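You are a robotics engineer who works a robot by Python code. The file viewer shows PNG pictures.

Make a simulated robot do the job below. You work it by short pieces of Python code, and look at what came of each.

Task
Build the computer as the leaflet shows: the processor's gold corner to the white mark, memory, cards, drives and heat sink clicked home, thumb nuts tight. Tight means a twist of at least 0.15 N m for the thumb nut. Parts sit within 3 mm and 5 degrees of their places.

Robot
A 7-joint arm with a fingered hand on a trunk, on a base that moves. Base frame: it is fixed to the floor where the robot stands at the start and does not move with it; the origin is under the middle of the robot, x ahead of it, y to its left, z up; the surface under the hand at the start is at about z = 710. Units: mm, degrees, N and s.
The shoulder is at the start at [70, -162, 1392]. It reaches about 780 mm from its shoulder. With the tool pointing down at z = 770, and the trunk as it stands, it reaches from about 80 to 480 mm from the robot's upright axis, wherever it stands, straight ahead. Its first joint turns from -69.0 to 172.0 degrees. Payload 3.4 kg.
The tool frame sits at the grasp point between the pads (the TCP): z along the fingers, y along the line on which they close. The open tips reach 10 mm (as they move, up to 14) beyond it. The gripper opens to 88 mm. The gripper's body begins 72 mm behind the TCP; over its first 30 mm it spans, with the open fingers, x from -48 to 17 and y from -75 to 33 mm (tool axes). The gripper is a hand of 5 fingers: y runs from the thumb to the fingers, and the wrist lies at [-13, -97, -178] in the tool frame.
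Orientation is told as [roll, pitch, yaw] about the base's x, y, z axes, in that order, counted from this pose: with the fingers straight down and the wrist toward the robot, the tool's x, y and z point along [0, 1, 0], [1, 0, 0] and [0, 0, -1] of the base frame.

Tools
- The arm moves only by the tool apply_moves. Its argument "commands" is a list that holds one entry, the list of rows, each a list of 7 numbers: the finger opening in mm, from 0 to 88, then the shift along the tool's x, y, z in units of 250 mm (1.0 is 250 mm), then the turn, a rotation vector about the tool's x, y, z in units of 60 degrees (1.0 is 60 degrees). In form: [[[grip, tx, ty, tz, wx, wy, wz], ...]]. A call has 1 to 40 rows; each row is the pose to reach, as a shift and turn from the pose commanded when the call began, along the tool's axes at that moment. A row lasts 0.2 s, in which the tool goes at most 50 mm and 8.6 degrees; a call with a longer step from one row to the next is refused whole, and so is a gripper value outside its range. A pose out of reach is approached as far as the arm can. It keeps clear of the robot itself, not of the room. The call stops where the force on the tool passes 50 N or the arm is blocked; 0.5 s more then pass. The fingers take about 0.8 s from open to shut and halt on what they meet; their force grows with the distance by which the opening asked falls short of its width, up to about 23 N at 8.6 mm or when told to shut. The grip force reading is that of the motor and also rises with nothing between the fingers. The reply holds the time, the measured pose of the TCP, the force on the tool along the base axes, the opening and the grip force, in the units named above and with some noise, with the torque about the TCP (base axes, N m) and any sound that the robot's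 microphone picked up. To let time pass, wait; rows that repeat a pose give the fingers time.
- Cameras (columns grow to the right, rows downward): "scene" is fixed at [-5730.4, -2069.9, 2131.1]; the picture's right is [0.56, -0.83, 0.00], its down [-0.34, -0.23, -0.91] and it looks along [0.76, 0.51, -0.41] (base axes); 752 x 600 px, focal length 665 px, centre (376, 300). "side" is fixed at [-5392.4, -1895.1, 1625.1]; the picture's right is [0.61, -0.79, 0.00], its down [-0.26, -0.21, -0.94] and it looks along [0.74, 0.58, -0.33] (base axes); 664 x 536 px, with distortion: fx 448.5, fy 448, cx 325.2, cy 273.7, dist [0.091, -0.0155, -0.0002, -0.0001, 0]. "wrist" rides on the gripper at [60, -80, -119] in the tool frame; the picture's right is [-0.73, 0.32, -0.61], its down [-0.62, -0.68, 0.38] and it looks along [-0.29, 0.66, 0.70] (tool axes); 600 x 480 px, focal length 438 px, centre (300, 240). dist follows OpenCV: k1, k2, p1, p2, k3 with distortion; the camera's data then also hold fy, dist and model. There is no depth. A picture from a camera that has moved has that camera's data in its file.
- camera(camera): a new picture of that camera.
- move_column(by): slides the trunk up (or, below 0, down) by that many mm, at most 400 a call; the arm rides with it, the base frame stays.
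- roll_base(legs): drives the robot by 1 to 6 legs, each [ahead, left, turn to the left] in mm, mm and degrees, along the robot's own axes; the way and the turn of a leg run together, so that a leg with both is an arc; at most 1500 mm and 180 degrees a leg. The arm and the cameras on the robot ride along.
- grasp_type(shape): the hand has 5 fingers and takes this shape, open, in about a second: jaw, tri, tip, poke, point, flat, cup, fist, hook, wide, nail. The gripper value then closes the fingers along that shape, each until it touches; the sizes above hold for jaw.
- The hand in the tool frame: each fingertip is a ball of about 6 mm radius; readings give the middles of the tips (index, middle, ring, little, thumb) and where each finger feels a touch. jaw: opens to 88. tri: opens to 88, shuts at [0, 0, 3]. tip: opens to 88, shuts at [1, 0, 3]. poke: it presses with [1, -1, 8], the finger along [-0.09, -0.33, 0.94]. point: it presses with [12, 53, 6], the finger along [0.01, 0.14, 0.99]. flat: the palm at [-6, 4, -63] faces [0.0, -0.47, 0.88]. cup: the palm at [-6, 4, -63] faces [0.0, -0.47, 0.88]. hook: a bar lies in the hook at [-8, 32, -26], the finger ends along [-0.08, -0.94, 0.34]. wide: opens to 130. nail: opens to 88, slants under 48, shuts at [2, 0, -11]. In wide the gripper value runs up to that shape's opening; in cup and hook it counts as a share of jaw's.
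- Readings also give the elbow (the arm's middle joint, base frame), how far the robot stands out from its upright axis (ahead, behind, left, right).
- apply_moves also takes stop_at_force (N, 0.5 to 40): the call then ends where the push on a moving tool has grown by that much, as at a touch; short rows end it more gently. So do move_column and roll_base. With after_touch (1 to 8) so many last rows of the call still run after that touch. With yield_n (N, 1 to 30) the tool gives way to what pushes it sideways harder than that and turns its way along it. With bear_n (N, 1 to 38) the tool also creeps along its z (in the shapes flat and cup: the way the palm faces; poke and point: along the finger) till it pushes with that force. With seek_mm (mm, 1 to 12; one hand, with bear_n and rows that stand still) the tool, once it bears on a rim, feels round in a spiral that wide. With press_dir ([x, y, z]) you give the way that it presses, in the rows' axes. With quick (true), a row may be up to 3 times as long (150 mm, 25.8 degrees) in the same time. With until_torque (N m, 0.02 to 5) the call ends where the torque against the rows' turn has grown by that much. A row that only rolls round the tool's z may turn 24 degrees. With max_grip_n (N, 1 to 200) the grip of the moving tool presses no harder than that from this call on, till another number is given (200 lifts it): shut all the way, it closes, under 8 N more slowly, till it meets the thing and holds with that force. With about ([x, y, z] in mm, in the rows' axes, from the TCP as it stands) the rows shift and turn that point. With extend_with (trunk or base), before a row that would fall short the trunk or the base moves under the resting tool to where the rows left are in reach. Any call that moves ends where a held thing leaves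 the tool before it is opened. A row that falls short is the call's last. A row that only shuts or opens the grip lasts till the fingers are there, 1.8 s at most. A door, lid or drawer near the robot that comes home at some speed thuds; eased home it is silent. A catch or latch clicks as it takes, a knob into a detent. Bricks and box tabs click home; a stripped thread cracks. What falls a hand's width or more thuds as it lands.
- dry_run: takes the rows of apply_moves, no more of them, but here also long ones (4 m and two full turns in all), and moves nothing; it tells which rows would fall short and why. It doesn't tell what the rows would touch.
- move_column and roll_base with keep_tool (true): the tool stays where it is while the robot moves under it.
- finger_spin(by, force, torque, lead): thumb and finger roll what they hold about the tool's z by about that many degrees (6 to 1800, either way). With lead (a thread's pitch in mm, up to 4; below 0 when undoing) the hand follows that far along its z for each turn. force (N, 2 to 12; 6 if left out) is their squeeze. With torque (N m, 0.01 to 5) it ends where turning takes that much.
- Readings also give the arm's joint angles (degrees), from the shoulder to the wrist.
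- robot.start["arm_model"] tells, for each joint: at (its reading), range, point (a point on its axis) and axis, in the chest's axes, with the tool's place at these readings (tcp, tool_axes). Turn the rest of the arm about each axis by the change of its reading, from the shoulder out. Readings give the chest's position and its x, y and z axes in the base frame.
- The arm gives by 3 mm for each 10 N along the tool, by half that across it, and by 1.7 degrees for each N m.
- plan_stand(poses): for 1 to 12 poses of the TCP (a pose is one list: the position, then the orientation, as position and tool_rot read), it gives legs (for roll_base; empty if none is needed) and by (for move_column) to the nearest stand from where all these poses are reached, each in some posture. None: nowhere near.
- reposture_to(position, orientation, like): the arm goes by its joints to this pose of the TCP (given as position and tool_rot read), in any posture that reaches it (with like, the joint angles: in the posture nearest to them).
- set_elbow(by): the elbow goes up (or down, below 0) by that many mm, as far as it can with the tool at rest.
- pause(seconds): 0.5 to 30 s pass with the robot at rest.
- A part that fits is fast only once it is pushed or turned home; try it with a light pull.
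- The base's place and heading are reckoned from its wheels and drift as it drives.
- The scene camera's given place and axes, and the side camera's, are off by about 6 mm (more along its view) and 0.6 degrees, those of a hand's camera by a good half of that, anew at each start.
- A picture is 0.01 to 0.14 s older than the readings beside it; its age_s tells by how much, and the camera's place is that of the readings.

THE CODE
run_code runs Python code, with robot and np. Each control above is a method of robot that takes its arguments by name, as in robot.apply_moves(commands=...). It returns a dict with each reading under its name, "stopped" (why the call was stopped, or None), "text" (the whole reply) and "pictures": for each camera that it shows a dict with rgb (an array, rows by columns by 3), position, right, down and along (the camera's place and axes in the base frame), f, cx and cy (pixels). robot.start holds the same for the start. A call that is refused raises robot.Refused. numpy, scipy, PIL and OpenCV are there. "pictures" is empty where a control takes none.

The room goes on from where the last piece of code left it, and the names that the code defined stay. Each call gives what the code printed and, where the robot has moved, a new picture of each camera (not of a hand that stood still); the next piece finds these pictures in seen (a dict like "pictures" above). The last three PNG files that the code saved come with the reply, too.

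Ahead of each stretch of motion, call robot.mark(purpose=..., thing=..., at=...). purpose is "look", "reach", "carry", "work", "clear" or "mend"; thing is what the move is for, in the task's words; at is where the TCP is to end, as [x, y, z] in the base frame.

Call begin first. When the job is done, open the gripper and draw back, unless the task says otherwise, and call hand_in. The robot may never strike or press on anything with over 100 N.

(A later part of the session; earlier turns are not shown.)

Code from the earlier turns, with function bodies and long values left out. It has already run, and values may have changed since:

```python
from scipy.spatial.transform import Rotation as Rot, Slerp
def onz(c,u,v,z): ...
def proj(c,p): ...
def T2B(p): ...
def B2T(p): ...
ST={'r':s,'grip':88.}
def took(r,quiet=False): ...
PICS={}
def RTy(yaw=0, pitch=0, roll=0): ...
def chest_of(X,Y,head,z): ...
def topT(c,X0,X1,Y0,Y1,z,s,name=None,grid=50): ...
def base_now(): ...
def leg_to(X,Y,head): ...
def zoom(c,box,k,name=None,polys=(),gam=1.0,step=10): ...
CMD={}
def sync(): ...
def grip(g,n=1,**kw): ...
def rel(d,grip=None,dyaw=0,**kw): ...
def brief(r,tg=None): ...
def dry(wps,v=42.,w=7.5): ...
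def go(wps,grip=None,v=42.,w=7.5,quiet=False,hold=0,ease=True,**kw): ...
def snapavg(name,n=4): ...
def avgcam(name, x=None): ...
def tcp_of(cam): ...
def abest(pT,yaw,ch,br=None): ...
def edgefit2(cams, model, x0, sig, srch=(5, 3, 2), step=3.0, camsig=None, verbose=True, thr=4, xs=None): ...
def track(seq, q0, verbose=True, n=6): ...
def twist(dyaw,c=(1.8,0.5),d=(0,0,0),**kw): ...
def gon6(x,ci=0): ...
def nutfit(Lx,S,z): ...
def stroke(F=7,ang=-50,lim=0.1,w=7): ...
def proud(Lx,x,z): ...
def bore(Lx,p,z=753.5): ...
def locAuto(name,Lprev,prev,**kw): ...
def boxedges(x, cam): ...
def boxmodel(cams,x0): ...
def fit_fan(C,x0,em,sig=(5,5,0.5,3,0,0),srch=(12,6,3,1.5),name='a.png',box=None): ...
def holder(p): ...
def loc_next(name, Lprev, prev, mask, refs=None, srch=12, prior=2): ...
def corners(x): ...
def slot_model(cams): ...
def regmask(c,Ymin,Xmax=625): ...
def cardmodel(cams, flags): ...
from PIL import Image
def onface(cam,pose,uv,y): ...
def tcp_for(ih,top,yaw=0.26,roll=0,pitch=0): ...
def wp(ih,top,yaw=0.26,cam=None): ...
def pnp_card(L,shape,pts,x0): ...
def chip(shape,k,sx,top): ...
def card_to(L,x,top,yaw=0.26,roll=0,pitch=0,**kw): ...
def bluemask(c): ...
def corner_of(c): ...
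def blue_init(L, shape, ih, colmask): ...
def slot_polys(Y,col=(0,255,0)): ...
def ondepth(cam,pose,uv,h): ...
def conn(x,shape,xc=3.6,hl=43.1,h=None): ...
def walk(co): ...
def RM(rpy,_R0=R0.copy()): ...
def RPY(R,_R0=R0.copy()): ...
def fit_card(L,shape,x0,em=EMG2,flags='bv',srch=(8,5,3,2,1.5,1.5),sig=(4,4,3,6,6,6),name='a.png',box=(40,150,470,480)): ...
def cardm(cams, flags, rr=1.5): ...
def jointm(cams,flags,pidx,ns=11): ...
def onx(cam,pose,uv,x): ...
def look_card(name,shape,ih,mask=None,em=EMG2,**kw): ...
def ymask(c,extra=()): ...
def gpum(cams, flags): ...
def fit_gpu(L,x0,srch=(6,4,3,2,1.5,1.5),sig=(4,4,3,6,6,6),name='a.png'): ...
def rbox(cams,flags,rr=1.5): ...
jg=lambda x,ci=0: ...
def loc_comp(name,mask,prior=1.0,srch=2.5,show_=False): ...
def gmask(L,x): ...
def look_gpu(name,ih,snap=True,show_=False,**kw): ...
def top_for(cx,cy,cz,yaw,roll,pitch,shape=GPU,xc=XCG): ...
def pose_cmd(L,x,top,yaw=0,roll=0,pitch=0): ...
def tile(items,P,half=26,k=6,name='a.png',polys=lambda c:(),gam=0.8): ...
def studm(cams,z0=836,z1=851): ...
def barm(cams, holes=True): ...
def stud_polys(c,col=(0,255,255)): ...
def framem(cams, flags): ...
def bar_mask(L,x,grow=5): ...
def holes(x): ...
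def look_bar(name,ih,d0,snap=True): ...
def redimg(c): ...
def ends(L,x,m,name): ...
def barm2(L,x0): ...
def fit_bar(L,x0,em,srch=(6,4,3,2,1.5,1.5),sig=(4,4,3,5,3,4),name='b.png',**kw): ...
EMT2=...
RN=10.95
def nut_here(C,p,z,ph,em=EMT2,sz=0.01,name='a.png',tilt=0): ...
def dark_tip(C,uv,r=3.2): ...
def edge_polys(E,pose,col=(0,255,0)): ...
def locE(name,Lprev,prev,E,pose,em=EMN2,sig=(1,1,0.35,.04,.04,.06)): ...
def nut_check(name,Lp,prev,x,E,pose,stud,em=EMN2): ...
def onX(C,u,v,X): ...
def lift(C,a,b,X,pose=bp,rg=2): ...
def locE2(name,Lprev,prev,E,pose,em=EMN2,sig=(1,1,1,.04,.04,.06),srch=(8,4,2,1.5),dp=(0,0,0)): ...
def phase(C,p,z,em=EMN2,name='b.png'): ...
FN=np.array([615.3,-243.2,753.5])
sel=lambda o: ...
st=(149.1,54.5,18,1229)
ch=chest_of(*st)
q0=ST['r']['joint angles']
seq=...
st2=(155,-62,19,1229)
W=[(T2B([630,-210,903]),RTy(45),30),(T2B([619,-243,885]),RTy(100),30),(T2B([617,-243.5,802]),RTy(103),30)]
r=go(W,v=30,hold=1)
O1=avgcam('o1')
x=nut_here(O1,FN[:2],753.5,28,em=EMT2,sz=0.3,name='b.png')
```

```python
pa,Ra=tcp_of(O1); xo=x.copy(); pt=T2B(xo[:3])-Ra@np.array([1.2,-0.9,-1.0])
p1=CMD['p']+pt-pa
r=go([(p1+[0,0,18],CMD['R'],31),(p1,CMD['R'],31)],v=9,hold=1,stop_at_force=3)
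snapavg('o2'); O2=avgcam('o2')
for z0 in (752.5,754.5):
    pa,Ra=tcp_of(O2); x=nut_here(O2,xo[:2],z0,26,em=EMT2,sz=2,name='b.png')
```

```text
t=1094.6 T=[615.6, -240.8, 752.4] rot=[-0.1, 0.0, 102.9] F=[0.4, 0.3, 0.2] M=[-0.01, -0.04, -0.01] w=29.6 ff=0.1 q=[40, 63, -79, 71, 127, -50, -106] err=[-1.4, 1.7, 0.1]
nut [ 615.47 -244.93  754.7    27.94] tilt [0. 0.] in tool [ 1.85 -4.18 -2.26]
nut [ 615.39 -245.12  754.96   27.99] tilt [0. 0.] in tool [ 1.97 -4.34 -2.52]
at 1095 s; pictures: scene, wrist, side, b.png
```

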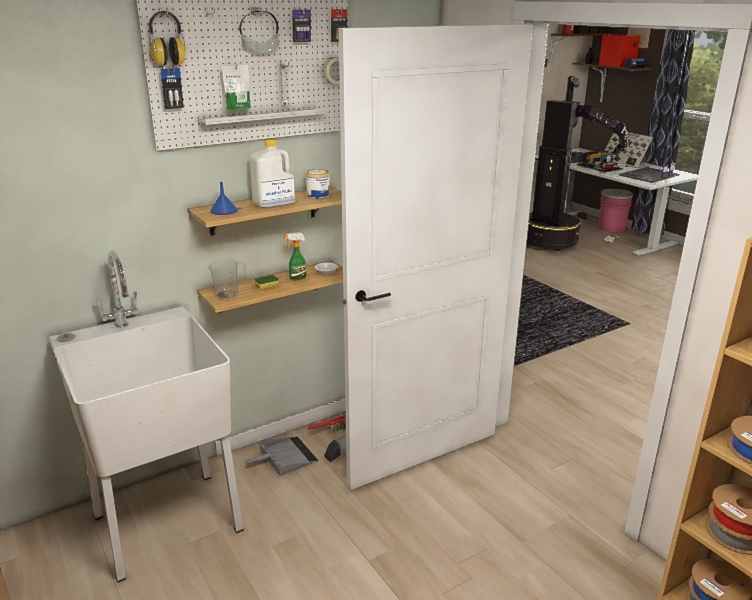

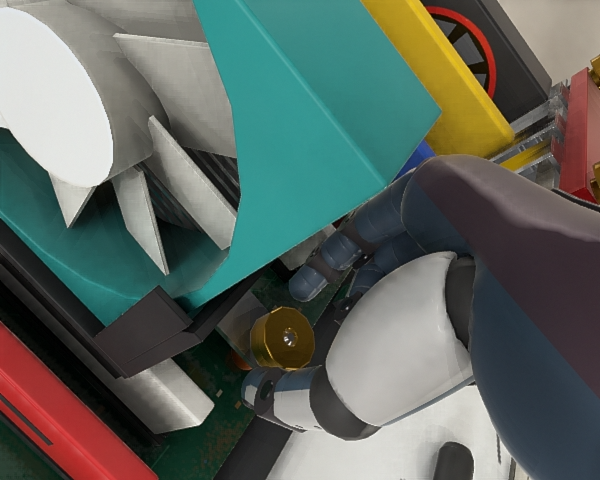

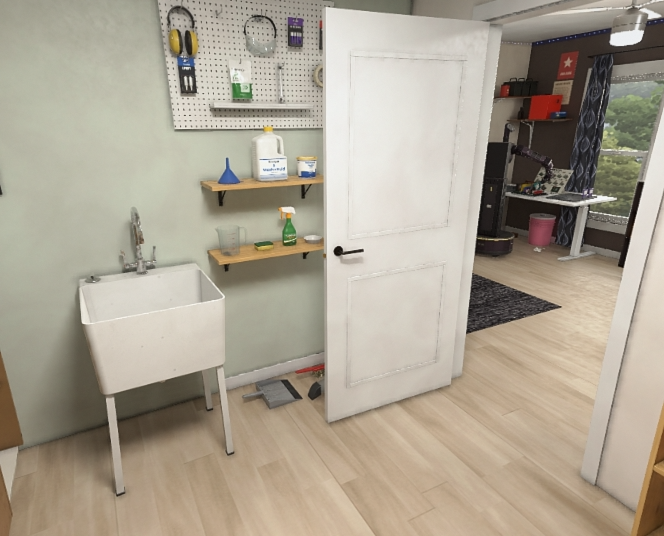

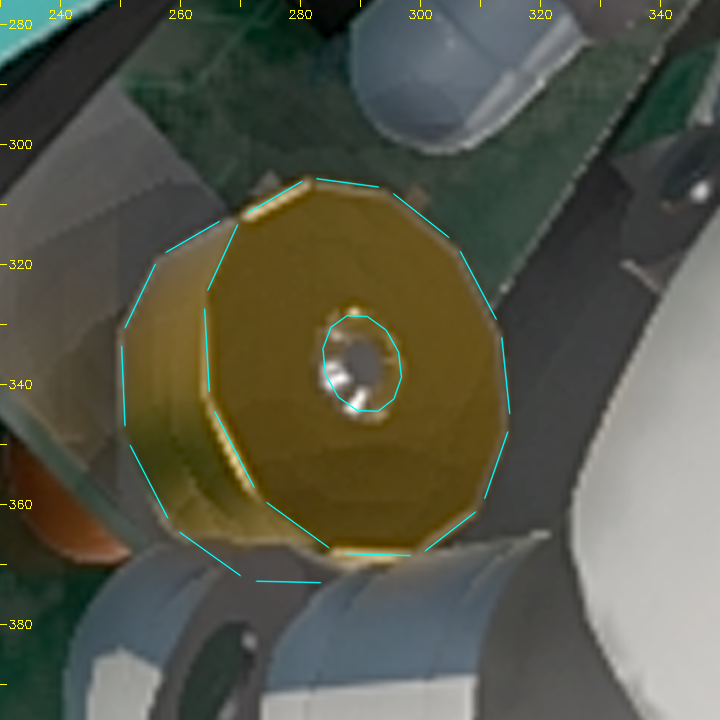

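```python
r=twist(6,c=(1.0,-1.0),d=B2T(CMD['R']@[0.4,-2.5,-0.3]),hold=1)
snapavg('o3'); O3=avgcam('o3'); pa,Ra=tcp_of(O3); o_=B2T(pa+Ra@[1.2,-1,-1.6])
x=nut_here(O3,o_[:2],o_[2],28,em=EMT2,sz=1,name='b.png')
```

```text
t=1095.2 T=[616.8, -243.7, 753.8] rot=[-0.2, -0.2, 109.1] F=[0.4, -0.8, -0.8] M=[0.02, -0.02, -0.01] w=29.6 ff=0.1 q=[40, 62, -78, 68, 126, -56, -111] err=[-0.3, 1.2, 1.2]
nut [ 615.79 -245.05  756.52   27.15] tilt [0. 0.] in tool [ 1.89 -1.4  -2.2 ]
at 1095 s; pictures: scene, wrist, side, b.png
```

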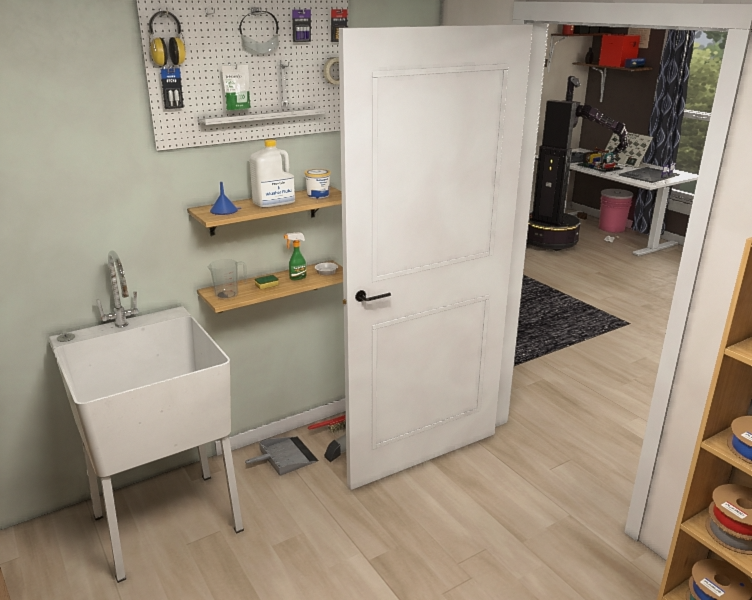

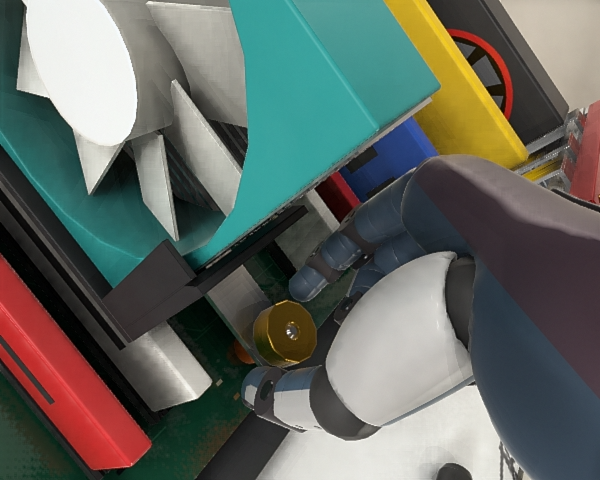

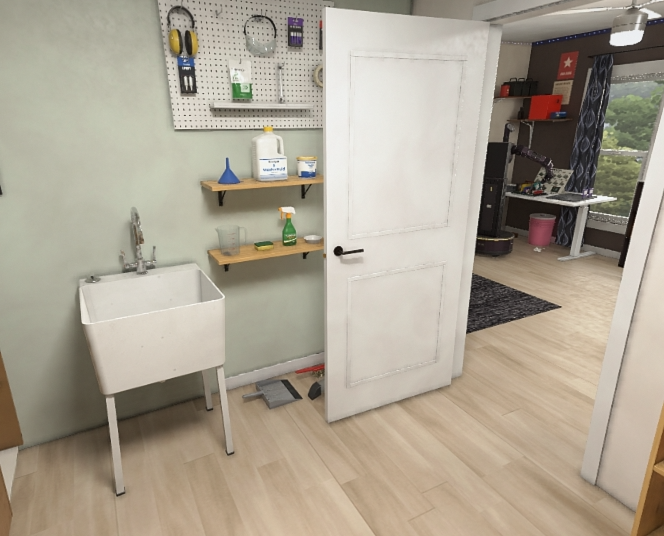

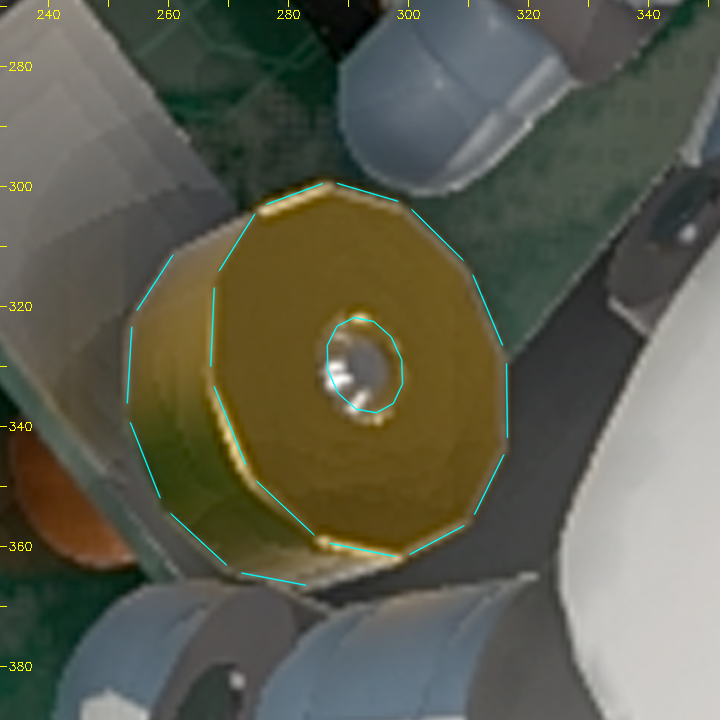

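```python
robot.mark(purpose='work',thing='thumb nut',at=[float(v) for v in CMD['p']])
p3,R3=CMD['p'].copy(),CMD['R'].copy()
r=grip(0,max_grip_n=21); print(np.array(r['fingertips'])[[0,4]].tolist())
r=twist(-28,c=(1.3,-1.0),w=4,ease=False,until_torque=0.18); print(np.array(r['fingertips'])[[0,4]].tolist())
tp=np.array(r['fingertips'])
if 'torque grew' in r['text'] and tp[4][1]<-8:
    r=grip(30,max_grip_n=200)
snapavg('o4')
```

```text
t=1096.5 T=[615.4, -244.8, 752.3] rot=[-0.1, -0.1, 109.3] F=[-0.2, -1.5, -1.1] M=[-0.0, 0.05, 0.05] w=13.6 ff=21.2 q=[40, 62, -78, 68, 126, -56, -111]
   | mean force: [-0.01, -0.17, 0.3]
   | touch: [[0.0, 10.2, 3.2], -, -, -, [-1.9, -11.1, 2.0]]
[[-0.2, 12.2, 3.0], [-1.8, -14.1, 1.3]]
t=1098.8 T=[619.9, -245.7, 753.3] rot=[-0.3, -0.4, 81.1] F=[5.5, 0.6, -0.4] M=[0.07, -0.01, 0.15] w=12.7 ff=21.2 q=[36, 68, -80, 79, 132, -32, -92] err=[2.3, -0.2, 0.7]
   | touch: [[-0.4, 9.0, 3.3], -, -, -, [-1.7, -11.4, 2.1]]
[[-0.2, 12.2, 3.1], [-3.2, -12.9, 1.7]]
at 1099 s; pictures: scene, wrist, side
```

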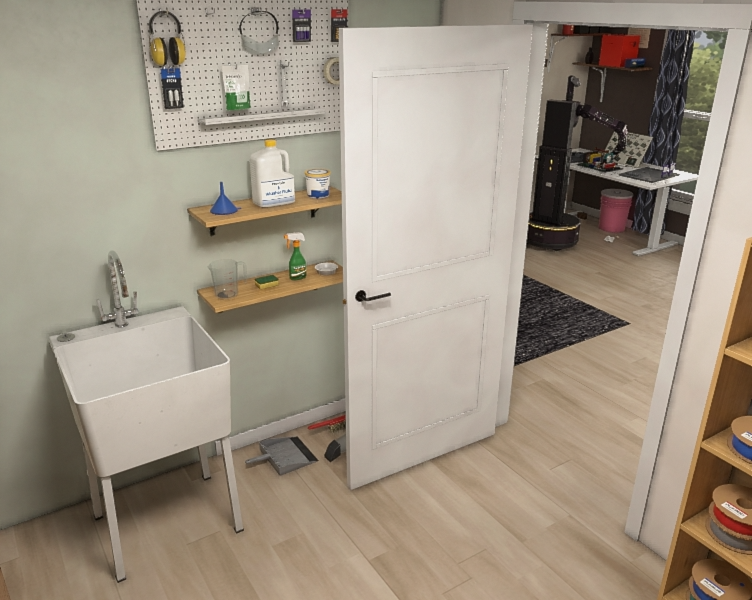

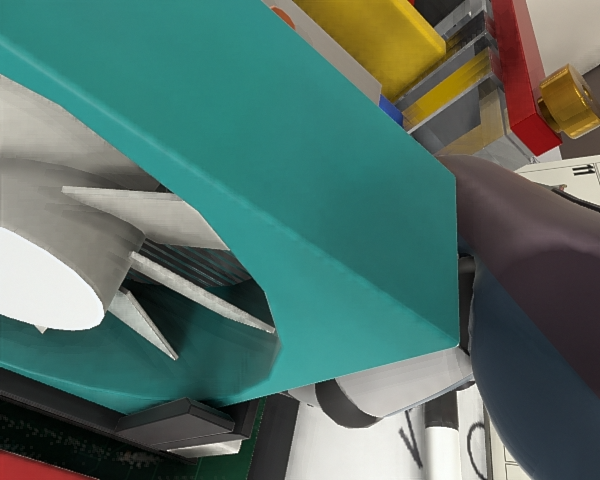

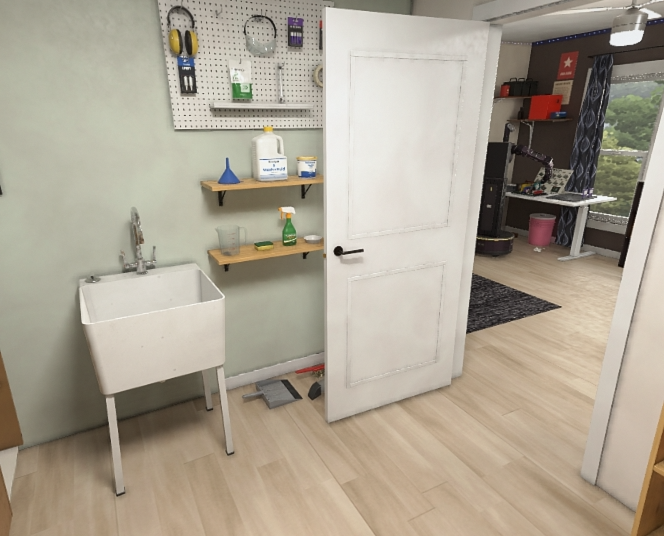

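```python
r=go([(CMD['p'],CMD['R'],31)],hold=1,quiet=True,max_grip_n=200)
r=go([(p3,R3,31)],w=7,hold=1)
snapavg('o5'); O5=avgcam('o5'); pa,Ra=tcp_of(O5); o_=B2T(pa+Ra@[1.5,-1,-1.6])
for ph in (0,10,20): x=nut_here(O5,o_[:2],o_[2],ph,em=EMT2,sz=0.3,name='b.png')
Image.fromarray(np.hstack([zoom(PICS[k],(235,275,345,385),6,gam=0.65) for k in ('o3','o5')])).save('a.png')
```

```text
t=1101.9 T=[616.8, -245.8, 751.7] rot=[0.2, -0.2, 109.0] F=[0.1, -0.2, 0.3] M=[0.01, 0.01, 0.0] w=31.8 ff=0.0 q=[40, 61, -78, 67, 126, -56, -111] err=[-0.3, -0.8, -0.9]
nut [ 615.32 -244.5   753.37   -1.16] tilt [0. 0.] in tool [ 1.16  1.41 -1.84]
nut [ 615.24 -244.58  753.39    9.18] tilt [0. 0.] in tool [ 1.27  1.36 -1.86]
nut [ 615.3  -244.53  753.39   24.  ] tilt [0. 0.] in tool [ 1.19  1.39 -1.85]
at 1102 s; pictures: scene, wrist, side, b.png, a.png
```

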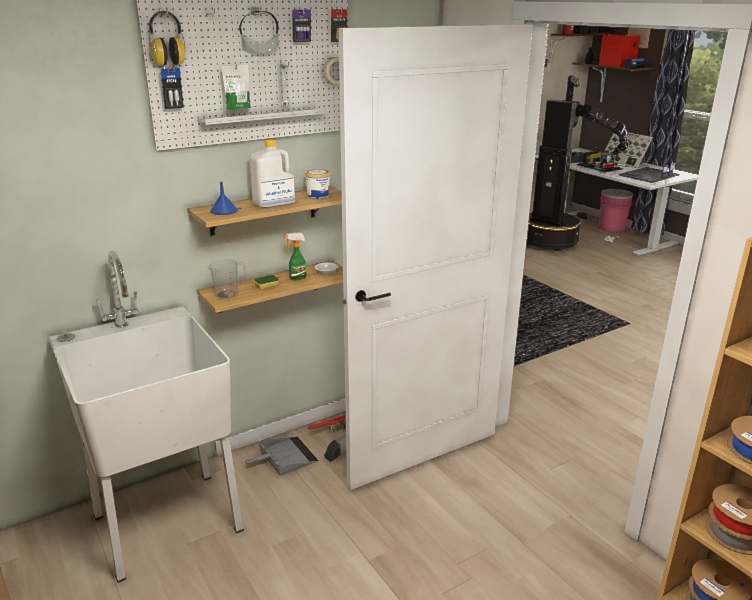

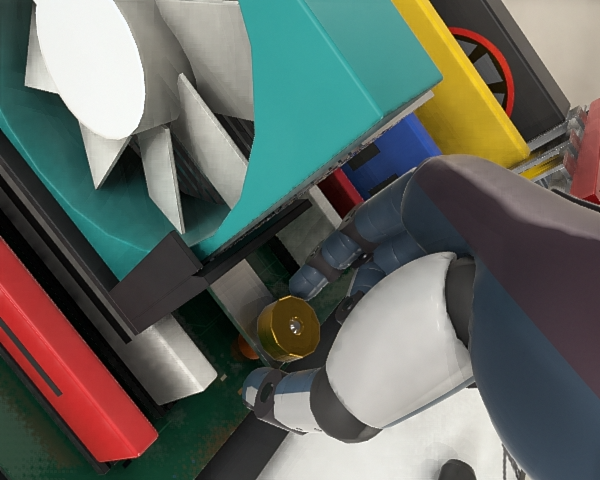

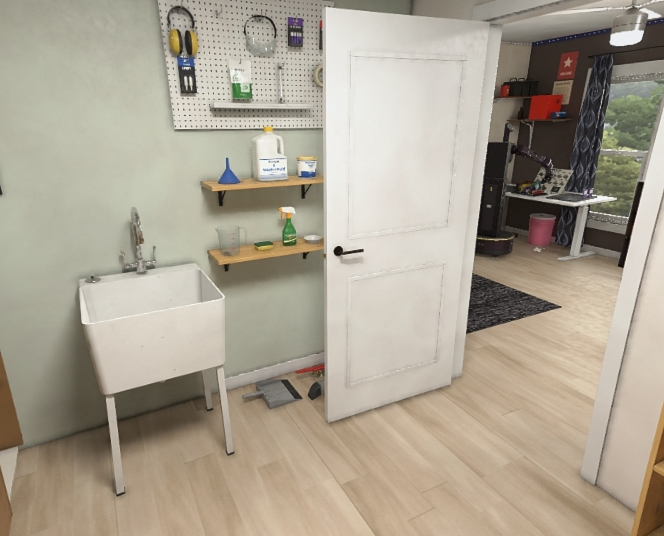

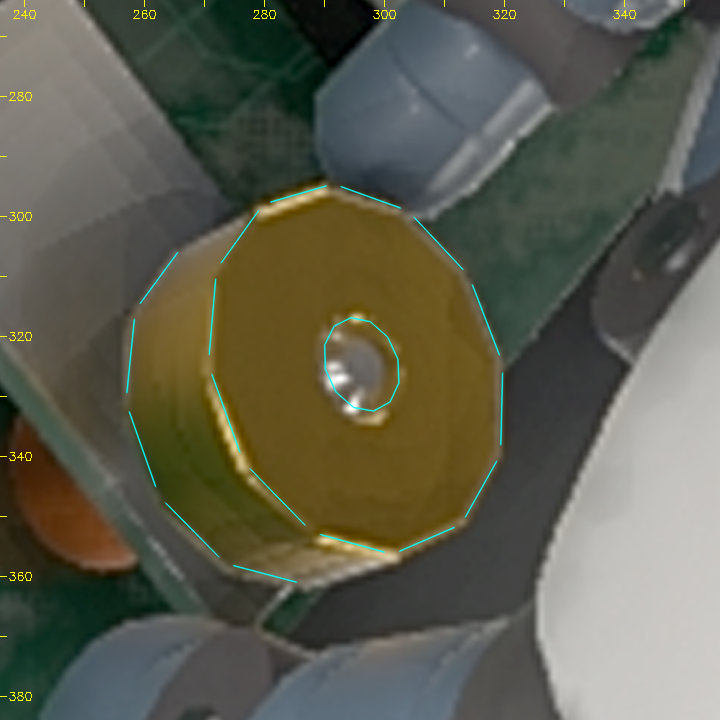

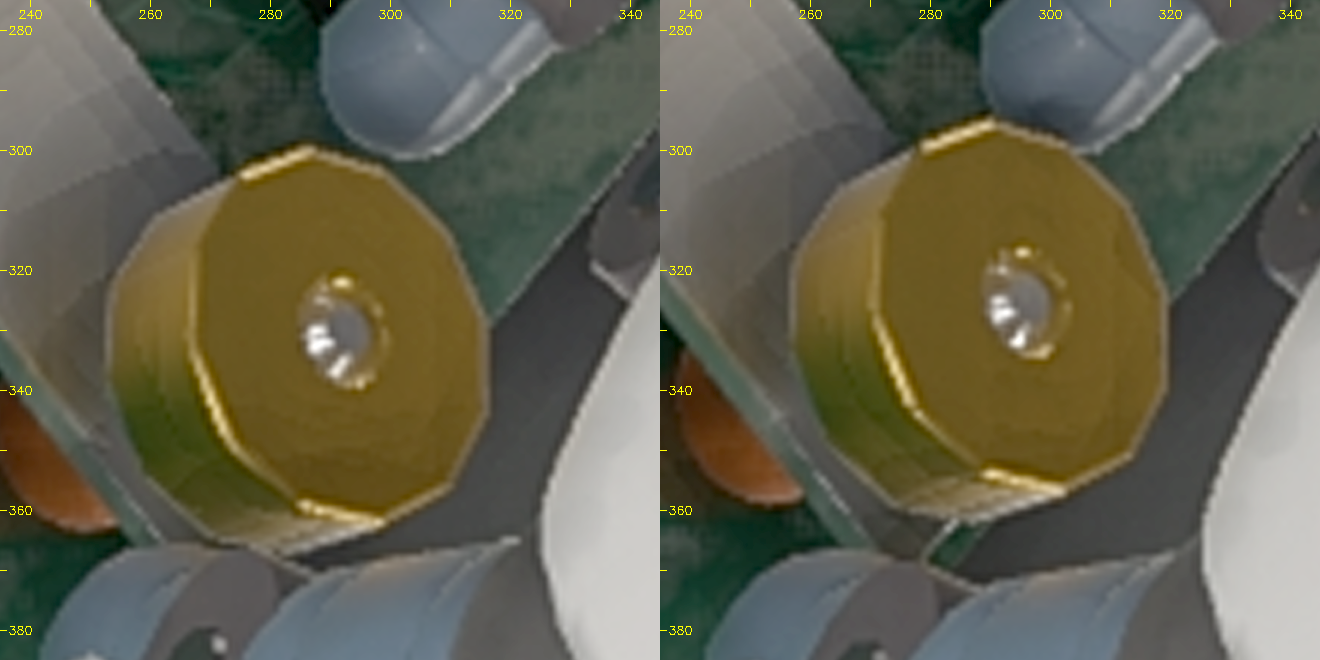

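```python
r=rel(B2T(CMD['R']@[0.1,1.9,0.0]),grip=27,quiet=True)
r=grip(0,max_grip_n=21); print(np.array(r['fingertips'])[[0,4]].tolist())
r=twist(-27,c=(1.1,-0.8),d=B2T(CMD['R']@[1.0,0,0.3]),w=4.5,ease=False,until_torque=0.17); print(np.array(r['fingertips'])[[0,4]].tolist())
tp=np.array(r['fingertips'])
if tp[4][1]<-8:
    r=grip(31,max_grip_n=200)
snapavg('o6');
```

```text
t=1103.9 T=[615.4, -243.7, 751.7] rot=[0.3, -0.1, 108.9] F=[0.3, -1.7, 0.2] M=[0.04, 0.01, 0.02] w=13.2 ff=20.7 q=[40, 61, -78, 67, 125, -56, -111]
   | mean force: [-0.41, -0.4, 0.24]
   | touch: [[0.6, 9.0, 2.9], -, -, -, [-0.6, -11.4, 2.2]]
[[0.6, 11.5, 2.9], [-1.2, -14.6, 2.8]]
t=1106.2 T=[609.8, -236.1, 751.4] rot=[0.6, -0.5, 82.6] F=[-3.0, 8.3, -1.9] M=[0.01, -0.02, 0.0] w=9.5 ff=21.4 q=[35, 68, -79, 80, 131, -33, -92] err=[0.0, 0.0, 0.0]
   | touch: [[1.7, 2.2, -1.1], -, -, -, -]
   | stopped in row 6: the held thing left the tool; the commanded pose is now the measured one
[[2.5, 2.1, 0.0], [9.5, 9.3, -5.8]]
at 1109 s; pictures: scene, wrist, side
```

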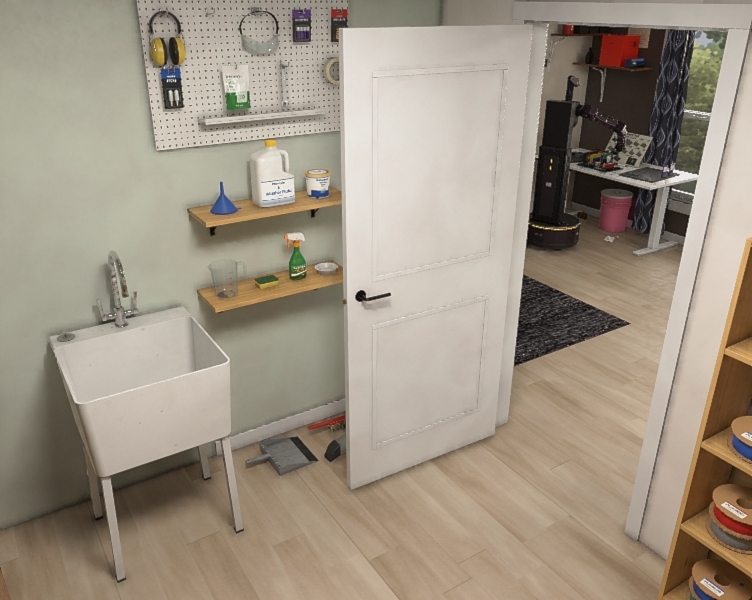

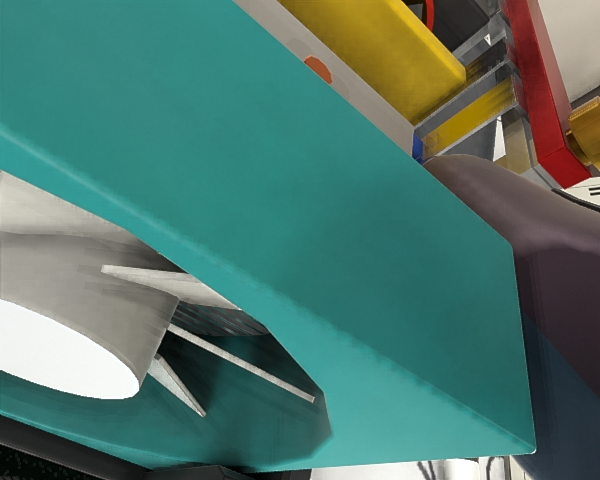

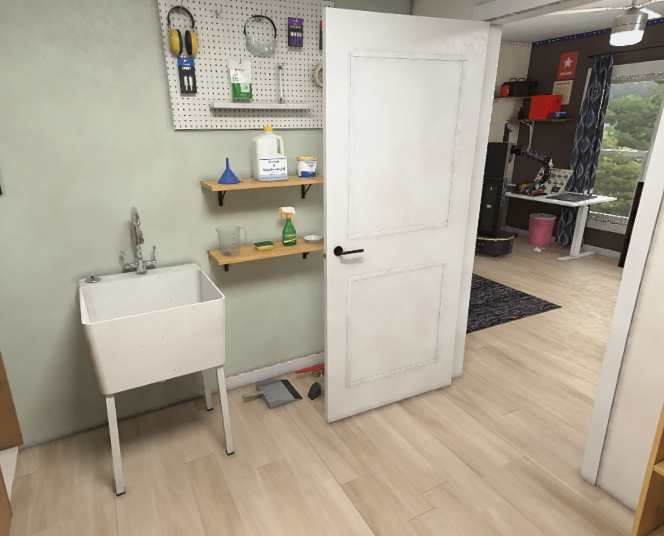

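```python
robot.mark(purpose='mend',thing='thumb nut',at=[float(v) for v in p3+[0,0,15]])
pc=CMD['p'].copy(); Rc=CMD['R'].copy(); Rz=lambda a:Rot.from_euler('z',a,degrees=True).as_matrix()
r=go([(pc+T2B([0.5,4,4]),Rz(3)@Rc,0),(pc+T2B([3,3,15]),Rz(10)@Rc,2),(p3+[0,0,16],R3,31)],v=7,w=7,hold=1,max_grip_n=200)
snapavg('o7'); O7=avgcam('o7'); pa,Ra=tcp_of(O7); o_=B2T(pa+Ra@[1.5,0,14.4])
for ph in (0,10,20): x=nut_here(O7,o_[:2],o_[2],ph,em=EMT2,sz=0.3,name='b.png')
def phase2(C,x,em=EMT2):
    # phase of the 12-gon from the radial profile of its top outline
    im=topT(C,x[0]-14,x[0]+14,x[1]-14,x[1]+14,x[2],20,grid=0).astype(np.float32); return im
xs={}
for nm,zz in (('o2',-2.3),('o3',-2.0),('o5',-1.85),('o7',14.2)):
    C=avgcam(nm); pa,Ra=tcp_of(C); o_=B2T(pa+Ra@[1.5,{'o2':-4,'o3':-1.2,'o5':1.4,'o7':0}[nm],zz]); xx=None
    for it in range(4): xx=nut_here(C,o_[:2] if xx is None else xx[:2],o_[2],27 if xx is None else xx[3],em=EMT2,sz=0.2,name='c.png') if it==3 else edgefit2([dict(C,emask=EMT2)],(setattr(gon6,'cam',B2T(C['position'])) or gon6),[*(o_[:2] if xx is None else xx[:2]),o_[2],27 if xx is None else xx[3],RN,5.42,0,0],[2,2,0.2,20,0.02,0.1,0,0],srch=(4,3,2,1.5,1.5),step=1.2,verbose=False)
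    xs[nm]=(C,xx)
Image.fromarray(np.hstack([phase2(*xs[k]).astype(np.uint8) for k in ('o3','o5','o7')])).save('a.png')
```

```text
t=1111.2 T=[619.7, -250.6, 767.7] rot=[-0.1, -0.1, 109.2] F=[0.1, -0.6, 0.1] M=[0.03, 0.0, -0.02] w=31.0 ff=0.0 q=[41, 63, -77, 70, 125, -57, -110] err=[2.6, -5.7, -0.9]
nut [ 620.12 -251.04  753.6     1.09] tilt [0. 0.] in tool [ 0.36 -1.35 14.4 ]
nut [ 619.44 -249.36  753.64   10.38] tilt [0. 0.] in tool [ 0.45  0.45 14.37]
nut [ 618.97 -249.56  753.61   19.85] tilt [0. 0.] in tool [ 0.96  0.42 14.39]
nut [ 615.46 -245.    754.77   28.46] tilt [0. 0.] in tool [ 1.88 -4.23 -2.33]
nut [ 615.79 -244.87  756.33   28.68] tilt [0. 0.] in tool [ 1.83 -1.23 -2.01]
nut [ 615.31 -244.59  753.48   27.56] tilt [0. 0.] in tool [ 1.2   1.33 -1.94]
nut [ 618.43 -248.96  753.8    32.3 ] tilt [0. 0.] in tool [ 1.28  1.16 14.2 ]
at 1111 s; pictures: scene, wrist, side, b.png, c.png, a.png
```

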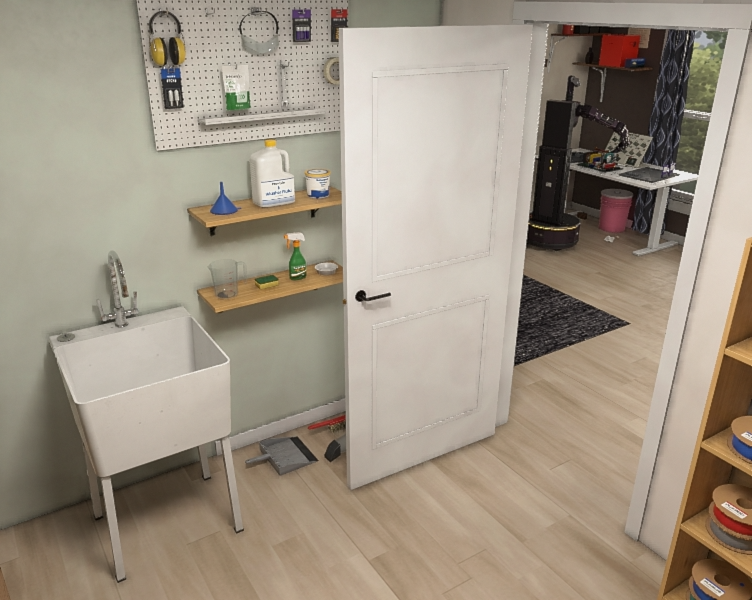

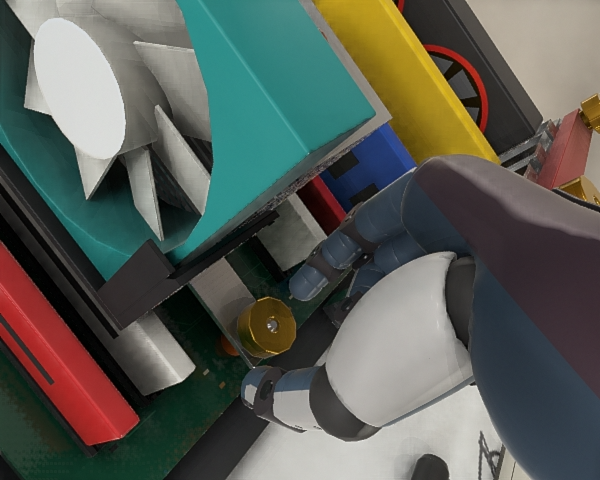

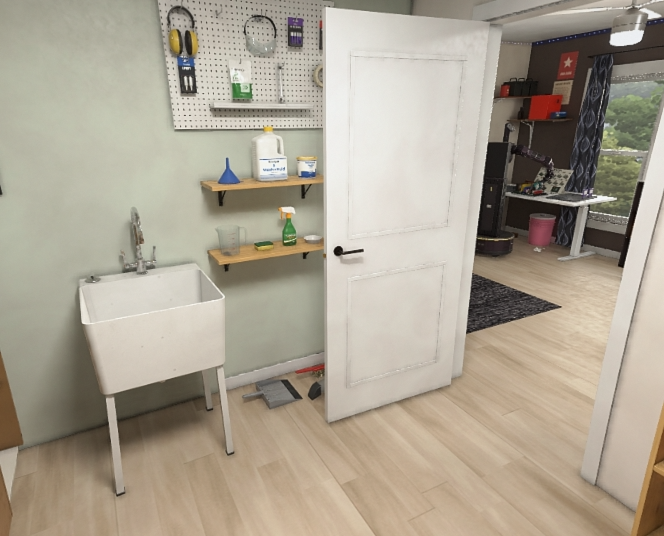

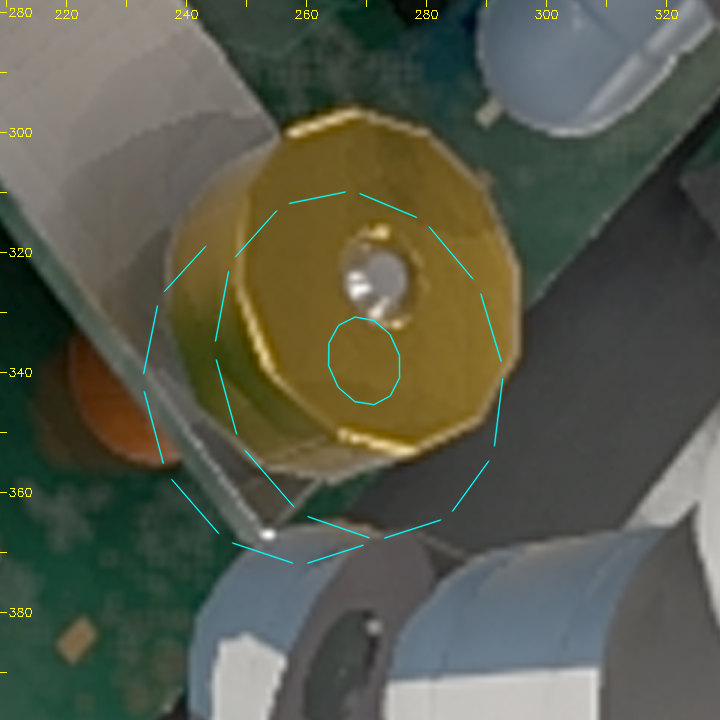

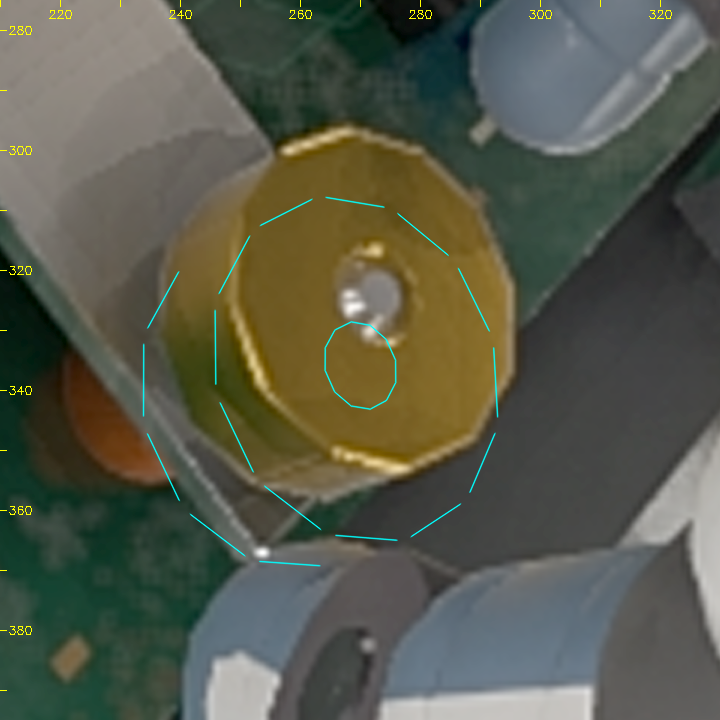

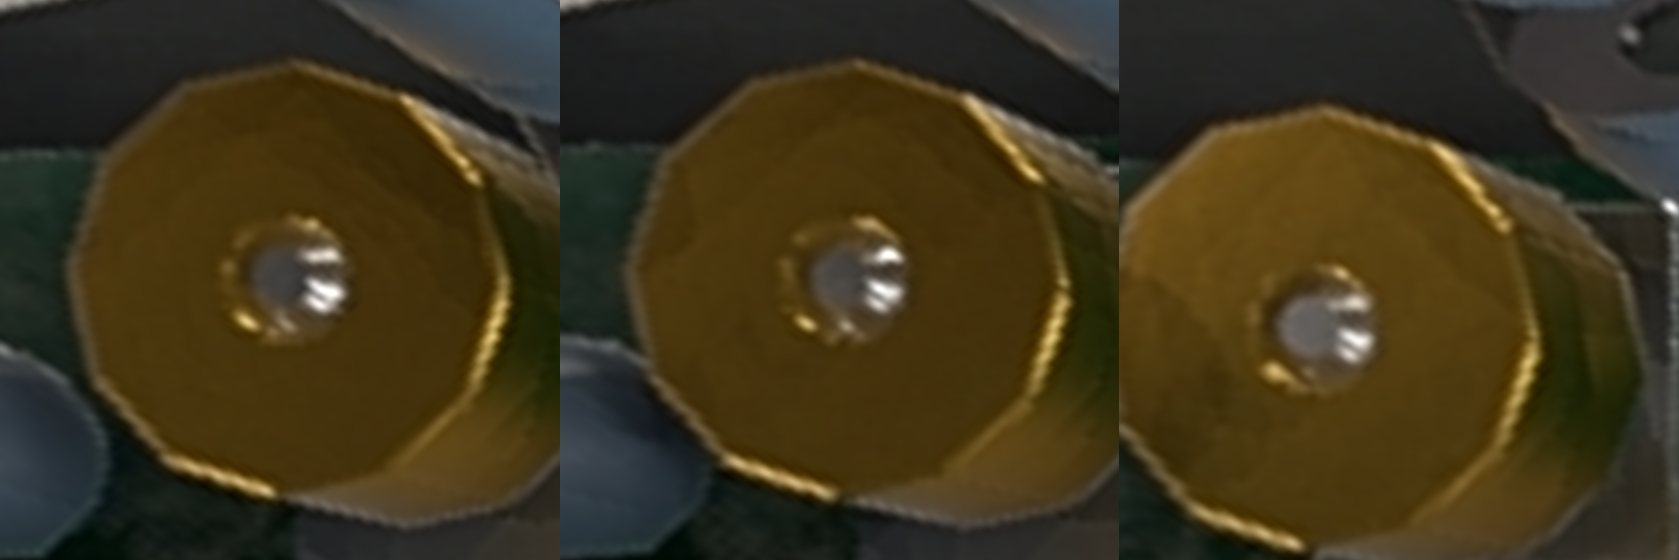

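```python
o_=B2T(onz(O7,272.5,324.5,753.6)); x=nut_here(O7,o_[:2],753.6,27,em=EMT2,sz=0.3,name='c.png')
pa,Ra=tcp_of(O7); pt=T2B(x[:3])-Ra@np.array([1.4,-1.0,-1.6]); p1=CMD['p']+pt-pa
robot.mark(purpose='work',thing='thumb nut',at=[float(v) for v in p1])
r=go([(p1+[0,0,11],CMD['R'],31),(p1,CMD['R'],29)],v=6,hold=1,stop_at_force=3)
snapavg('o8'); O8=avgcam('o8'); pa,Ra=tcp_of(O8)
im=O8['rgb'].astype(int); m=((im[...,0]-im[...,2])>45)&(im[...,1]>im[...,0]*0.65); m[:285]=0; m[375:]=0; m[:,:240]=0; m[:,335:]=0
vv,uu=np.nonzero(m); uv=(uu.max()-24,vv.min()+30.5); o_=B2T(onz(O8,*uv,B2T(pa)[2]+1.6)); x=nut_here(O8,o_[:2],o_[2],27,em=EMT2,sz=1,name='b.png')
```

```text
nut [ 616.38 -244.82  753.7    25.48] tilt [0. 0.] in tool [ 1.85  5.75 14.32]
t=1112.6 T=[616.4, -242.5, 751.3] rot=[-0.1, -0.1, 109.2] F=[0.3, 0.1, -0.5] M=[0.03, 0.0, -0.01] w=30.0 ff=0.0 q=[39, 61, -77, 68, 125, -56, -111] err=[1.9, -3.8, -1.4]
nut [ 616.1  -244.39  754.16   26.87] tilt [0. 0.] in tool [ 2.09 -1.74 -2.05]
at 1113 s; pictures: scene, wrist, side, c.png, b.png
```

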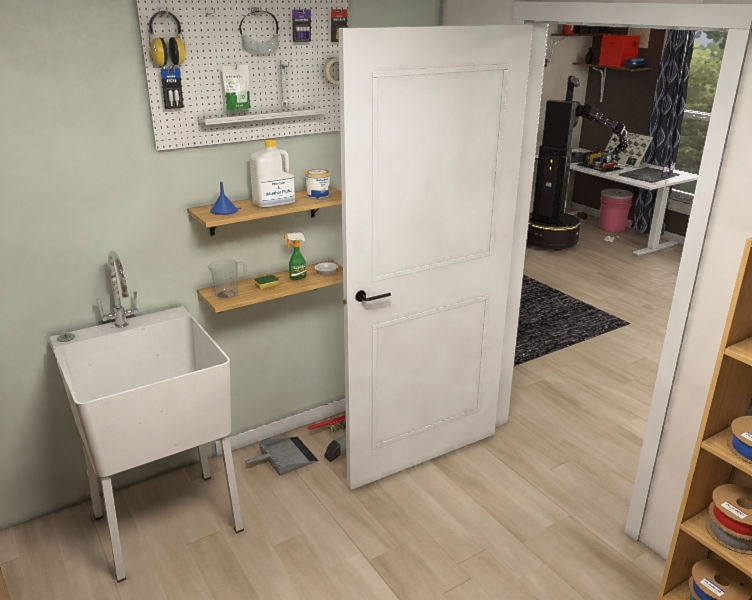

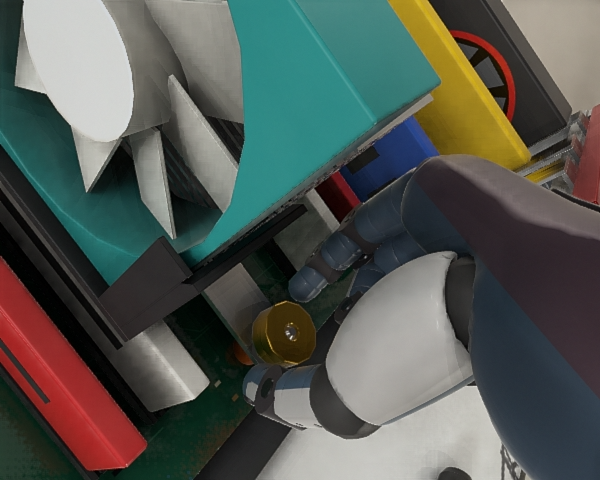

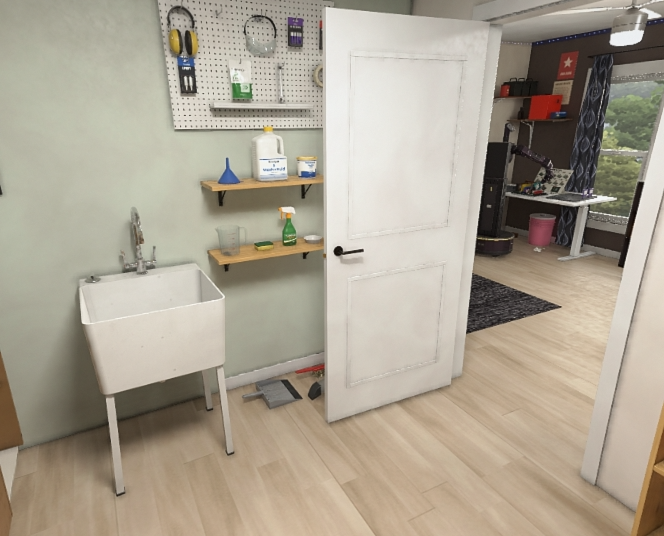

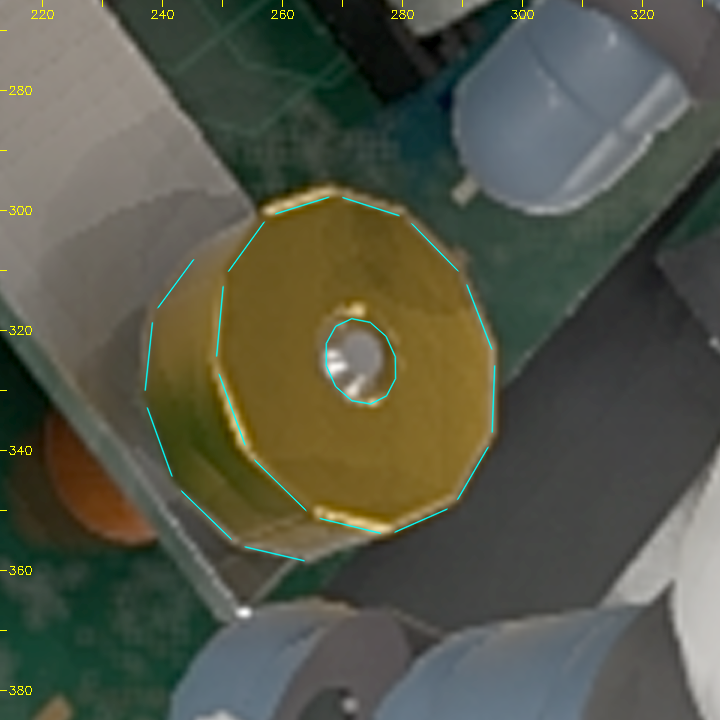

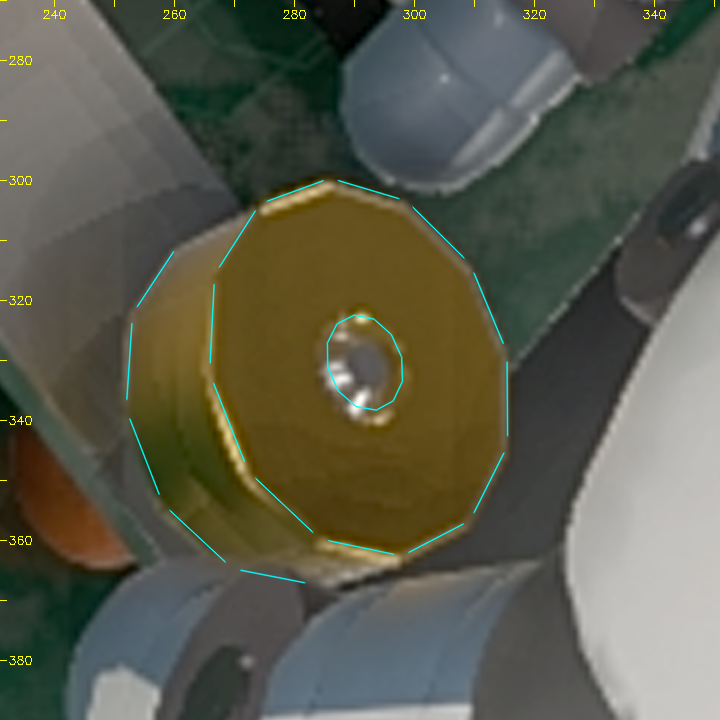

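```python
p8,R8=CMD['p'].copy(),CMD['R'].copy()
r=grip(0,max_grip_n=23); print(np.array(r['fingertips'])[[0,4]].tolist())
r=twist(-26,c=(1.6,-1.2),d=B2T(CMD['R']@[0.4,0,0]),w=7,ease=False,until_torque=0.16); print(np.array(r['fingertips'])[[0,4]].tolist())
tp=np.array(r['fingertips'])
if tp[4][1]<-8:
    r=grip(31,max_grip_n=200)
snapavg('o9');
```

```text
t=1114.1 T=[616.1, -242.5, 751.2] rot=[-0.1, -0.1, 109.2] F=[-1.2, -0.1, 0.0] M=[0.01, 0.0, 0.04] w=13.3 ff=22.2 q=[39, 61, -77, 68, 125, -56, -111]
   | mean force: [-0.07, 0.1, 0.15]
   | touch: [[0.5, 8.9, 3.4], -, -, -, [-1.2, -12.8, 1.9]]
[[0.3, 11.0, 3.2], [-0.8, -16.1, 1.9]]
t=1115.3 T=[620.4, -243.0, 752.3] rot=[-0.4, -0.1, 83.1] F=[6.4, 0.8, -0.2] M=[0.03, -0.06, 0.07] w=11.6 ff=22.9 q=[35, 67, -78, 78, 130, -34, -93] err=[5.7, -3.6, -0.4]
   | touch: [[0.8, 7.1, 3.6], -, -, -, [-2.7, -11.4, 2.7]]
[[0.3, 9.6, 3.0], [-5.2, -13.7, 1.8]]
t=1117.1 T=[619.2, -243.8, 752.2] rot=[-0.4, -0.3, 82.9] F=[-0.1, -0.0, 0.5] M=[-0.02, 0.02, 0.02] w=31.0 ff=0.1 q=[35, 67, -78, 78, 130, -34, -93]
   | mean force: [2.44, -1.21, -0.44]
at 1117 s; pictures: scene, wrist, side
```

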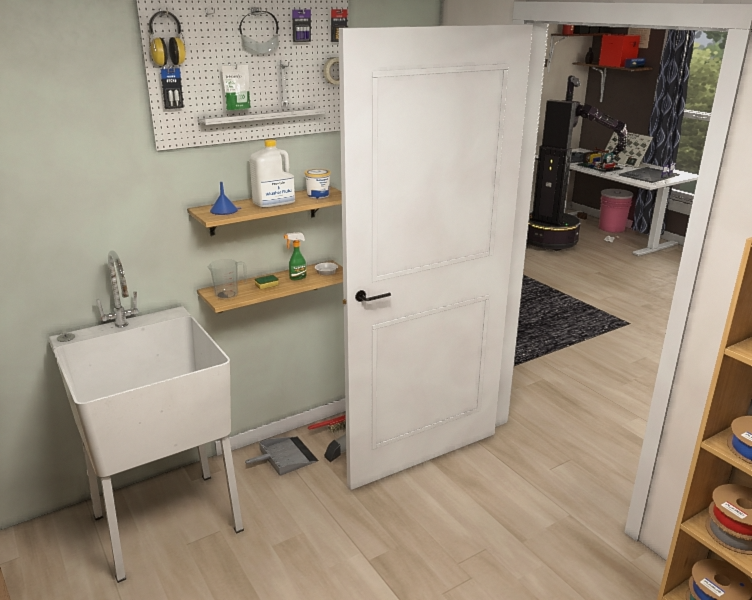

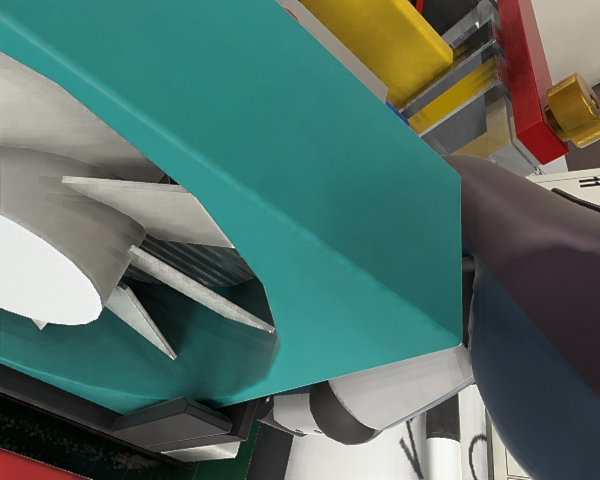

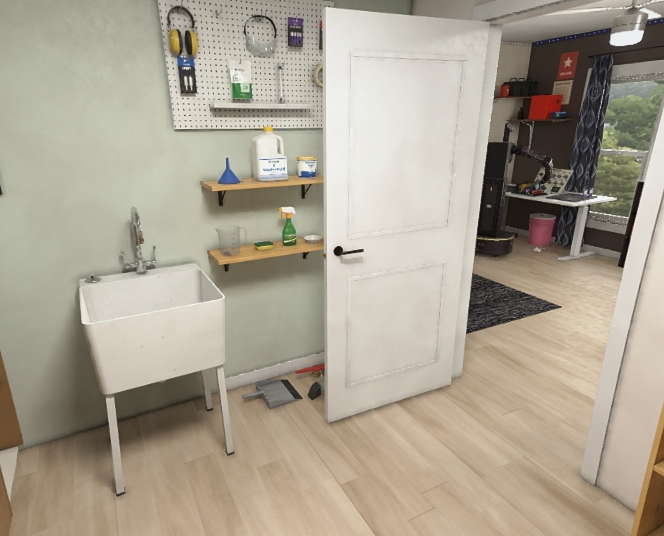

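```python
r=go([(p8+R8@[0.9,0,0],Rz(-4)@R8,28)],w=7,hold=1)
snapavg('o10'); O10=avgcam('o10')
def find_nut(C,zt=-1.8,ph=27,name='b.png'):
    pa,Ra=tcp_of(C); im=C['rgb'].astype(int); m=((im[...,0]-im[...,2])>45)&(im[...,1]>im[...,0]*0.65); m[:280]=0; m[375:]=0; m[:,:240]=0; m[:,335:]=0
    vv,uu=np.nonzero(m); uv=(uu.max()-24,vv.min()+30.5); o_=B2T(onz(C,*uv,B2T(pa)[2]-zt)); x=None
    for i in range(2): x=nut_here(C,o_[:2] if x is None else x[:2],o_[2],ph if x is None else x[3],em=EMT2,sz=0.3,name=name)
    print(proj(C,T2B(x[:3])).round(1)); return x
x=find_nut(O10)
```

```text
t=1118.4 T=[614.3, -242.3, 753.4] rot=[0.1, 0.0, 105.0] F=[-0.3, 0.7, -0.6] M=[0.01, 0.02, 0.01] w=28.5 ff=0.0 q=[38, 62, -77, 70, 125, -53, -107] err=[0.7, -3.3, 0.7]
nut [ 615.63 -245.95  755.     27.35] tilt [0. 0.] in tool [ 1.37 -3.89 -1.87]
nut [ 615.63 -245.95  754.99   27.42] tilt [0. 0.] in tool [ 1.37 -3.89 -1.87]
[290.9 336.8]
at 1118 s; pictures: scene, wrist, side, b.png
```

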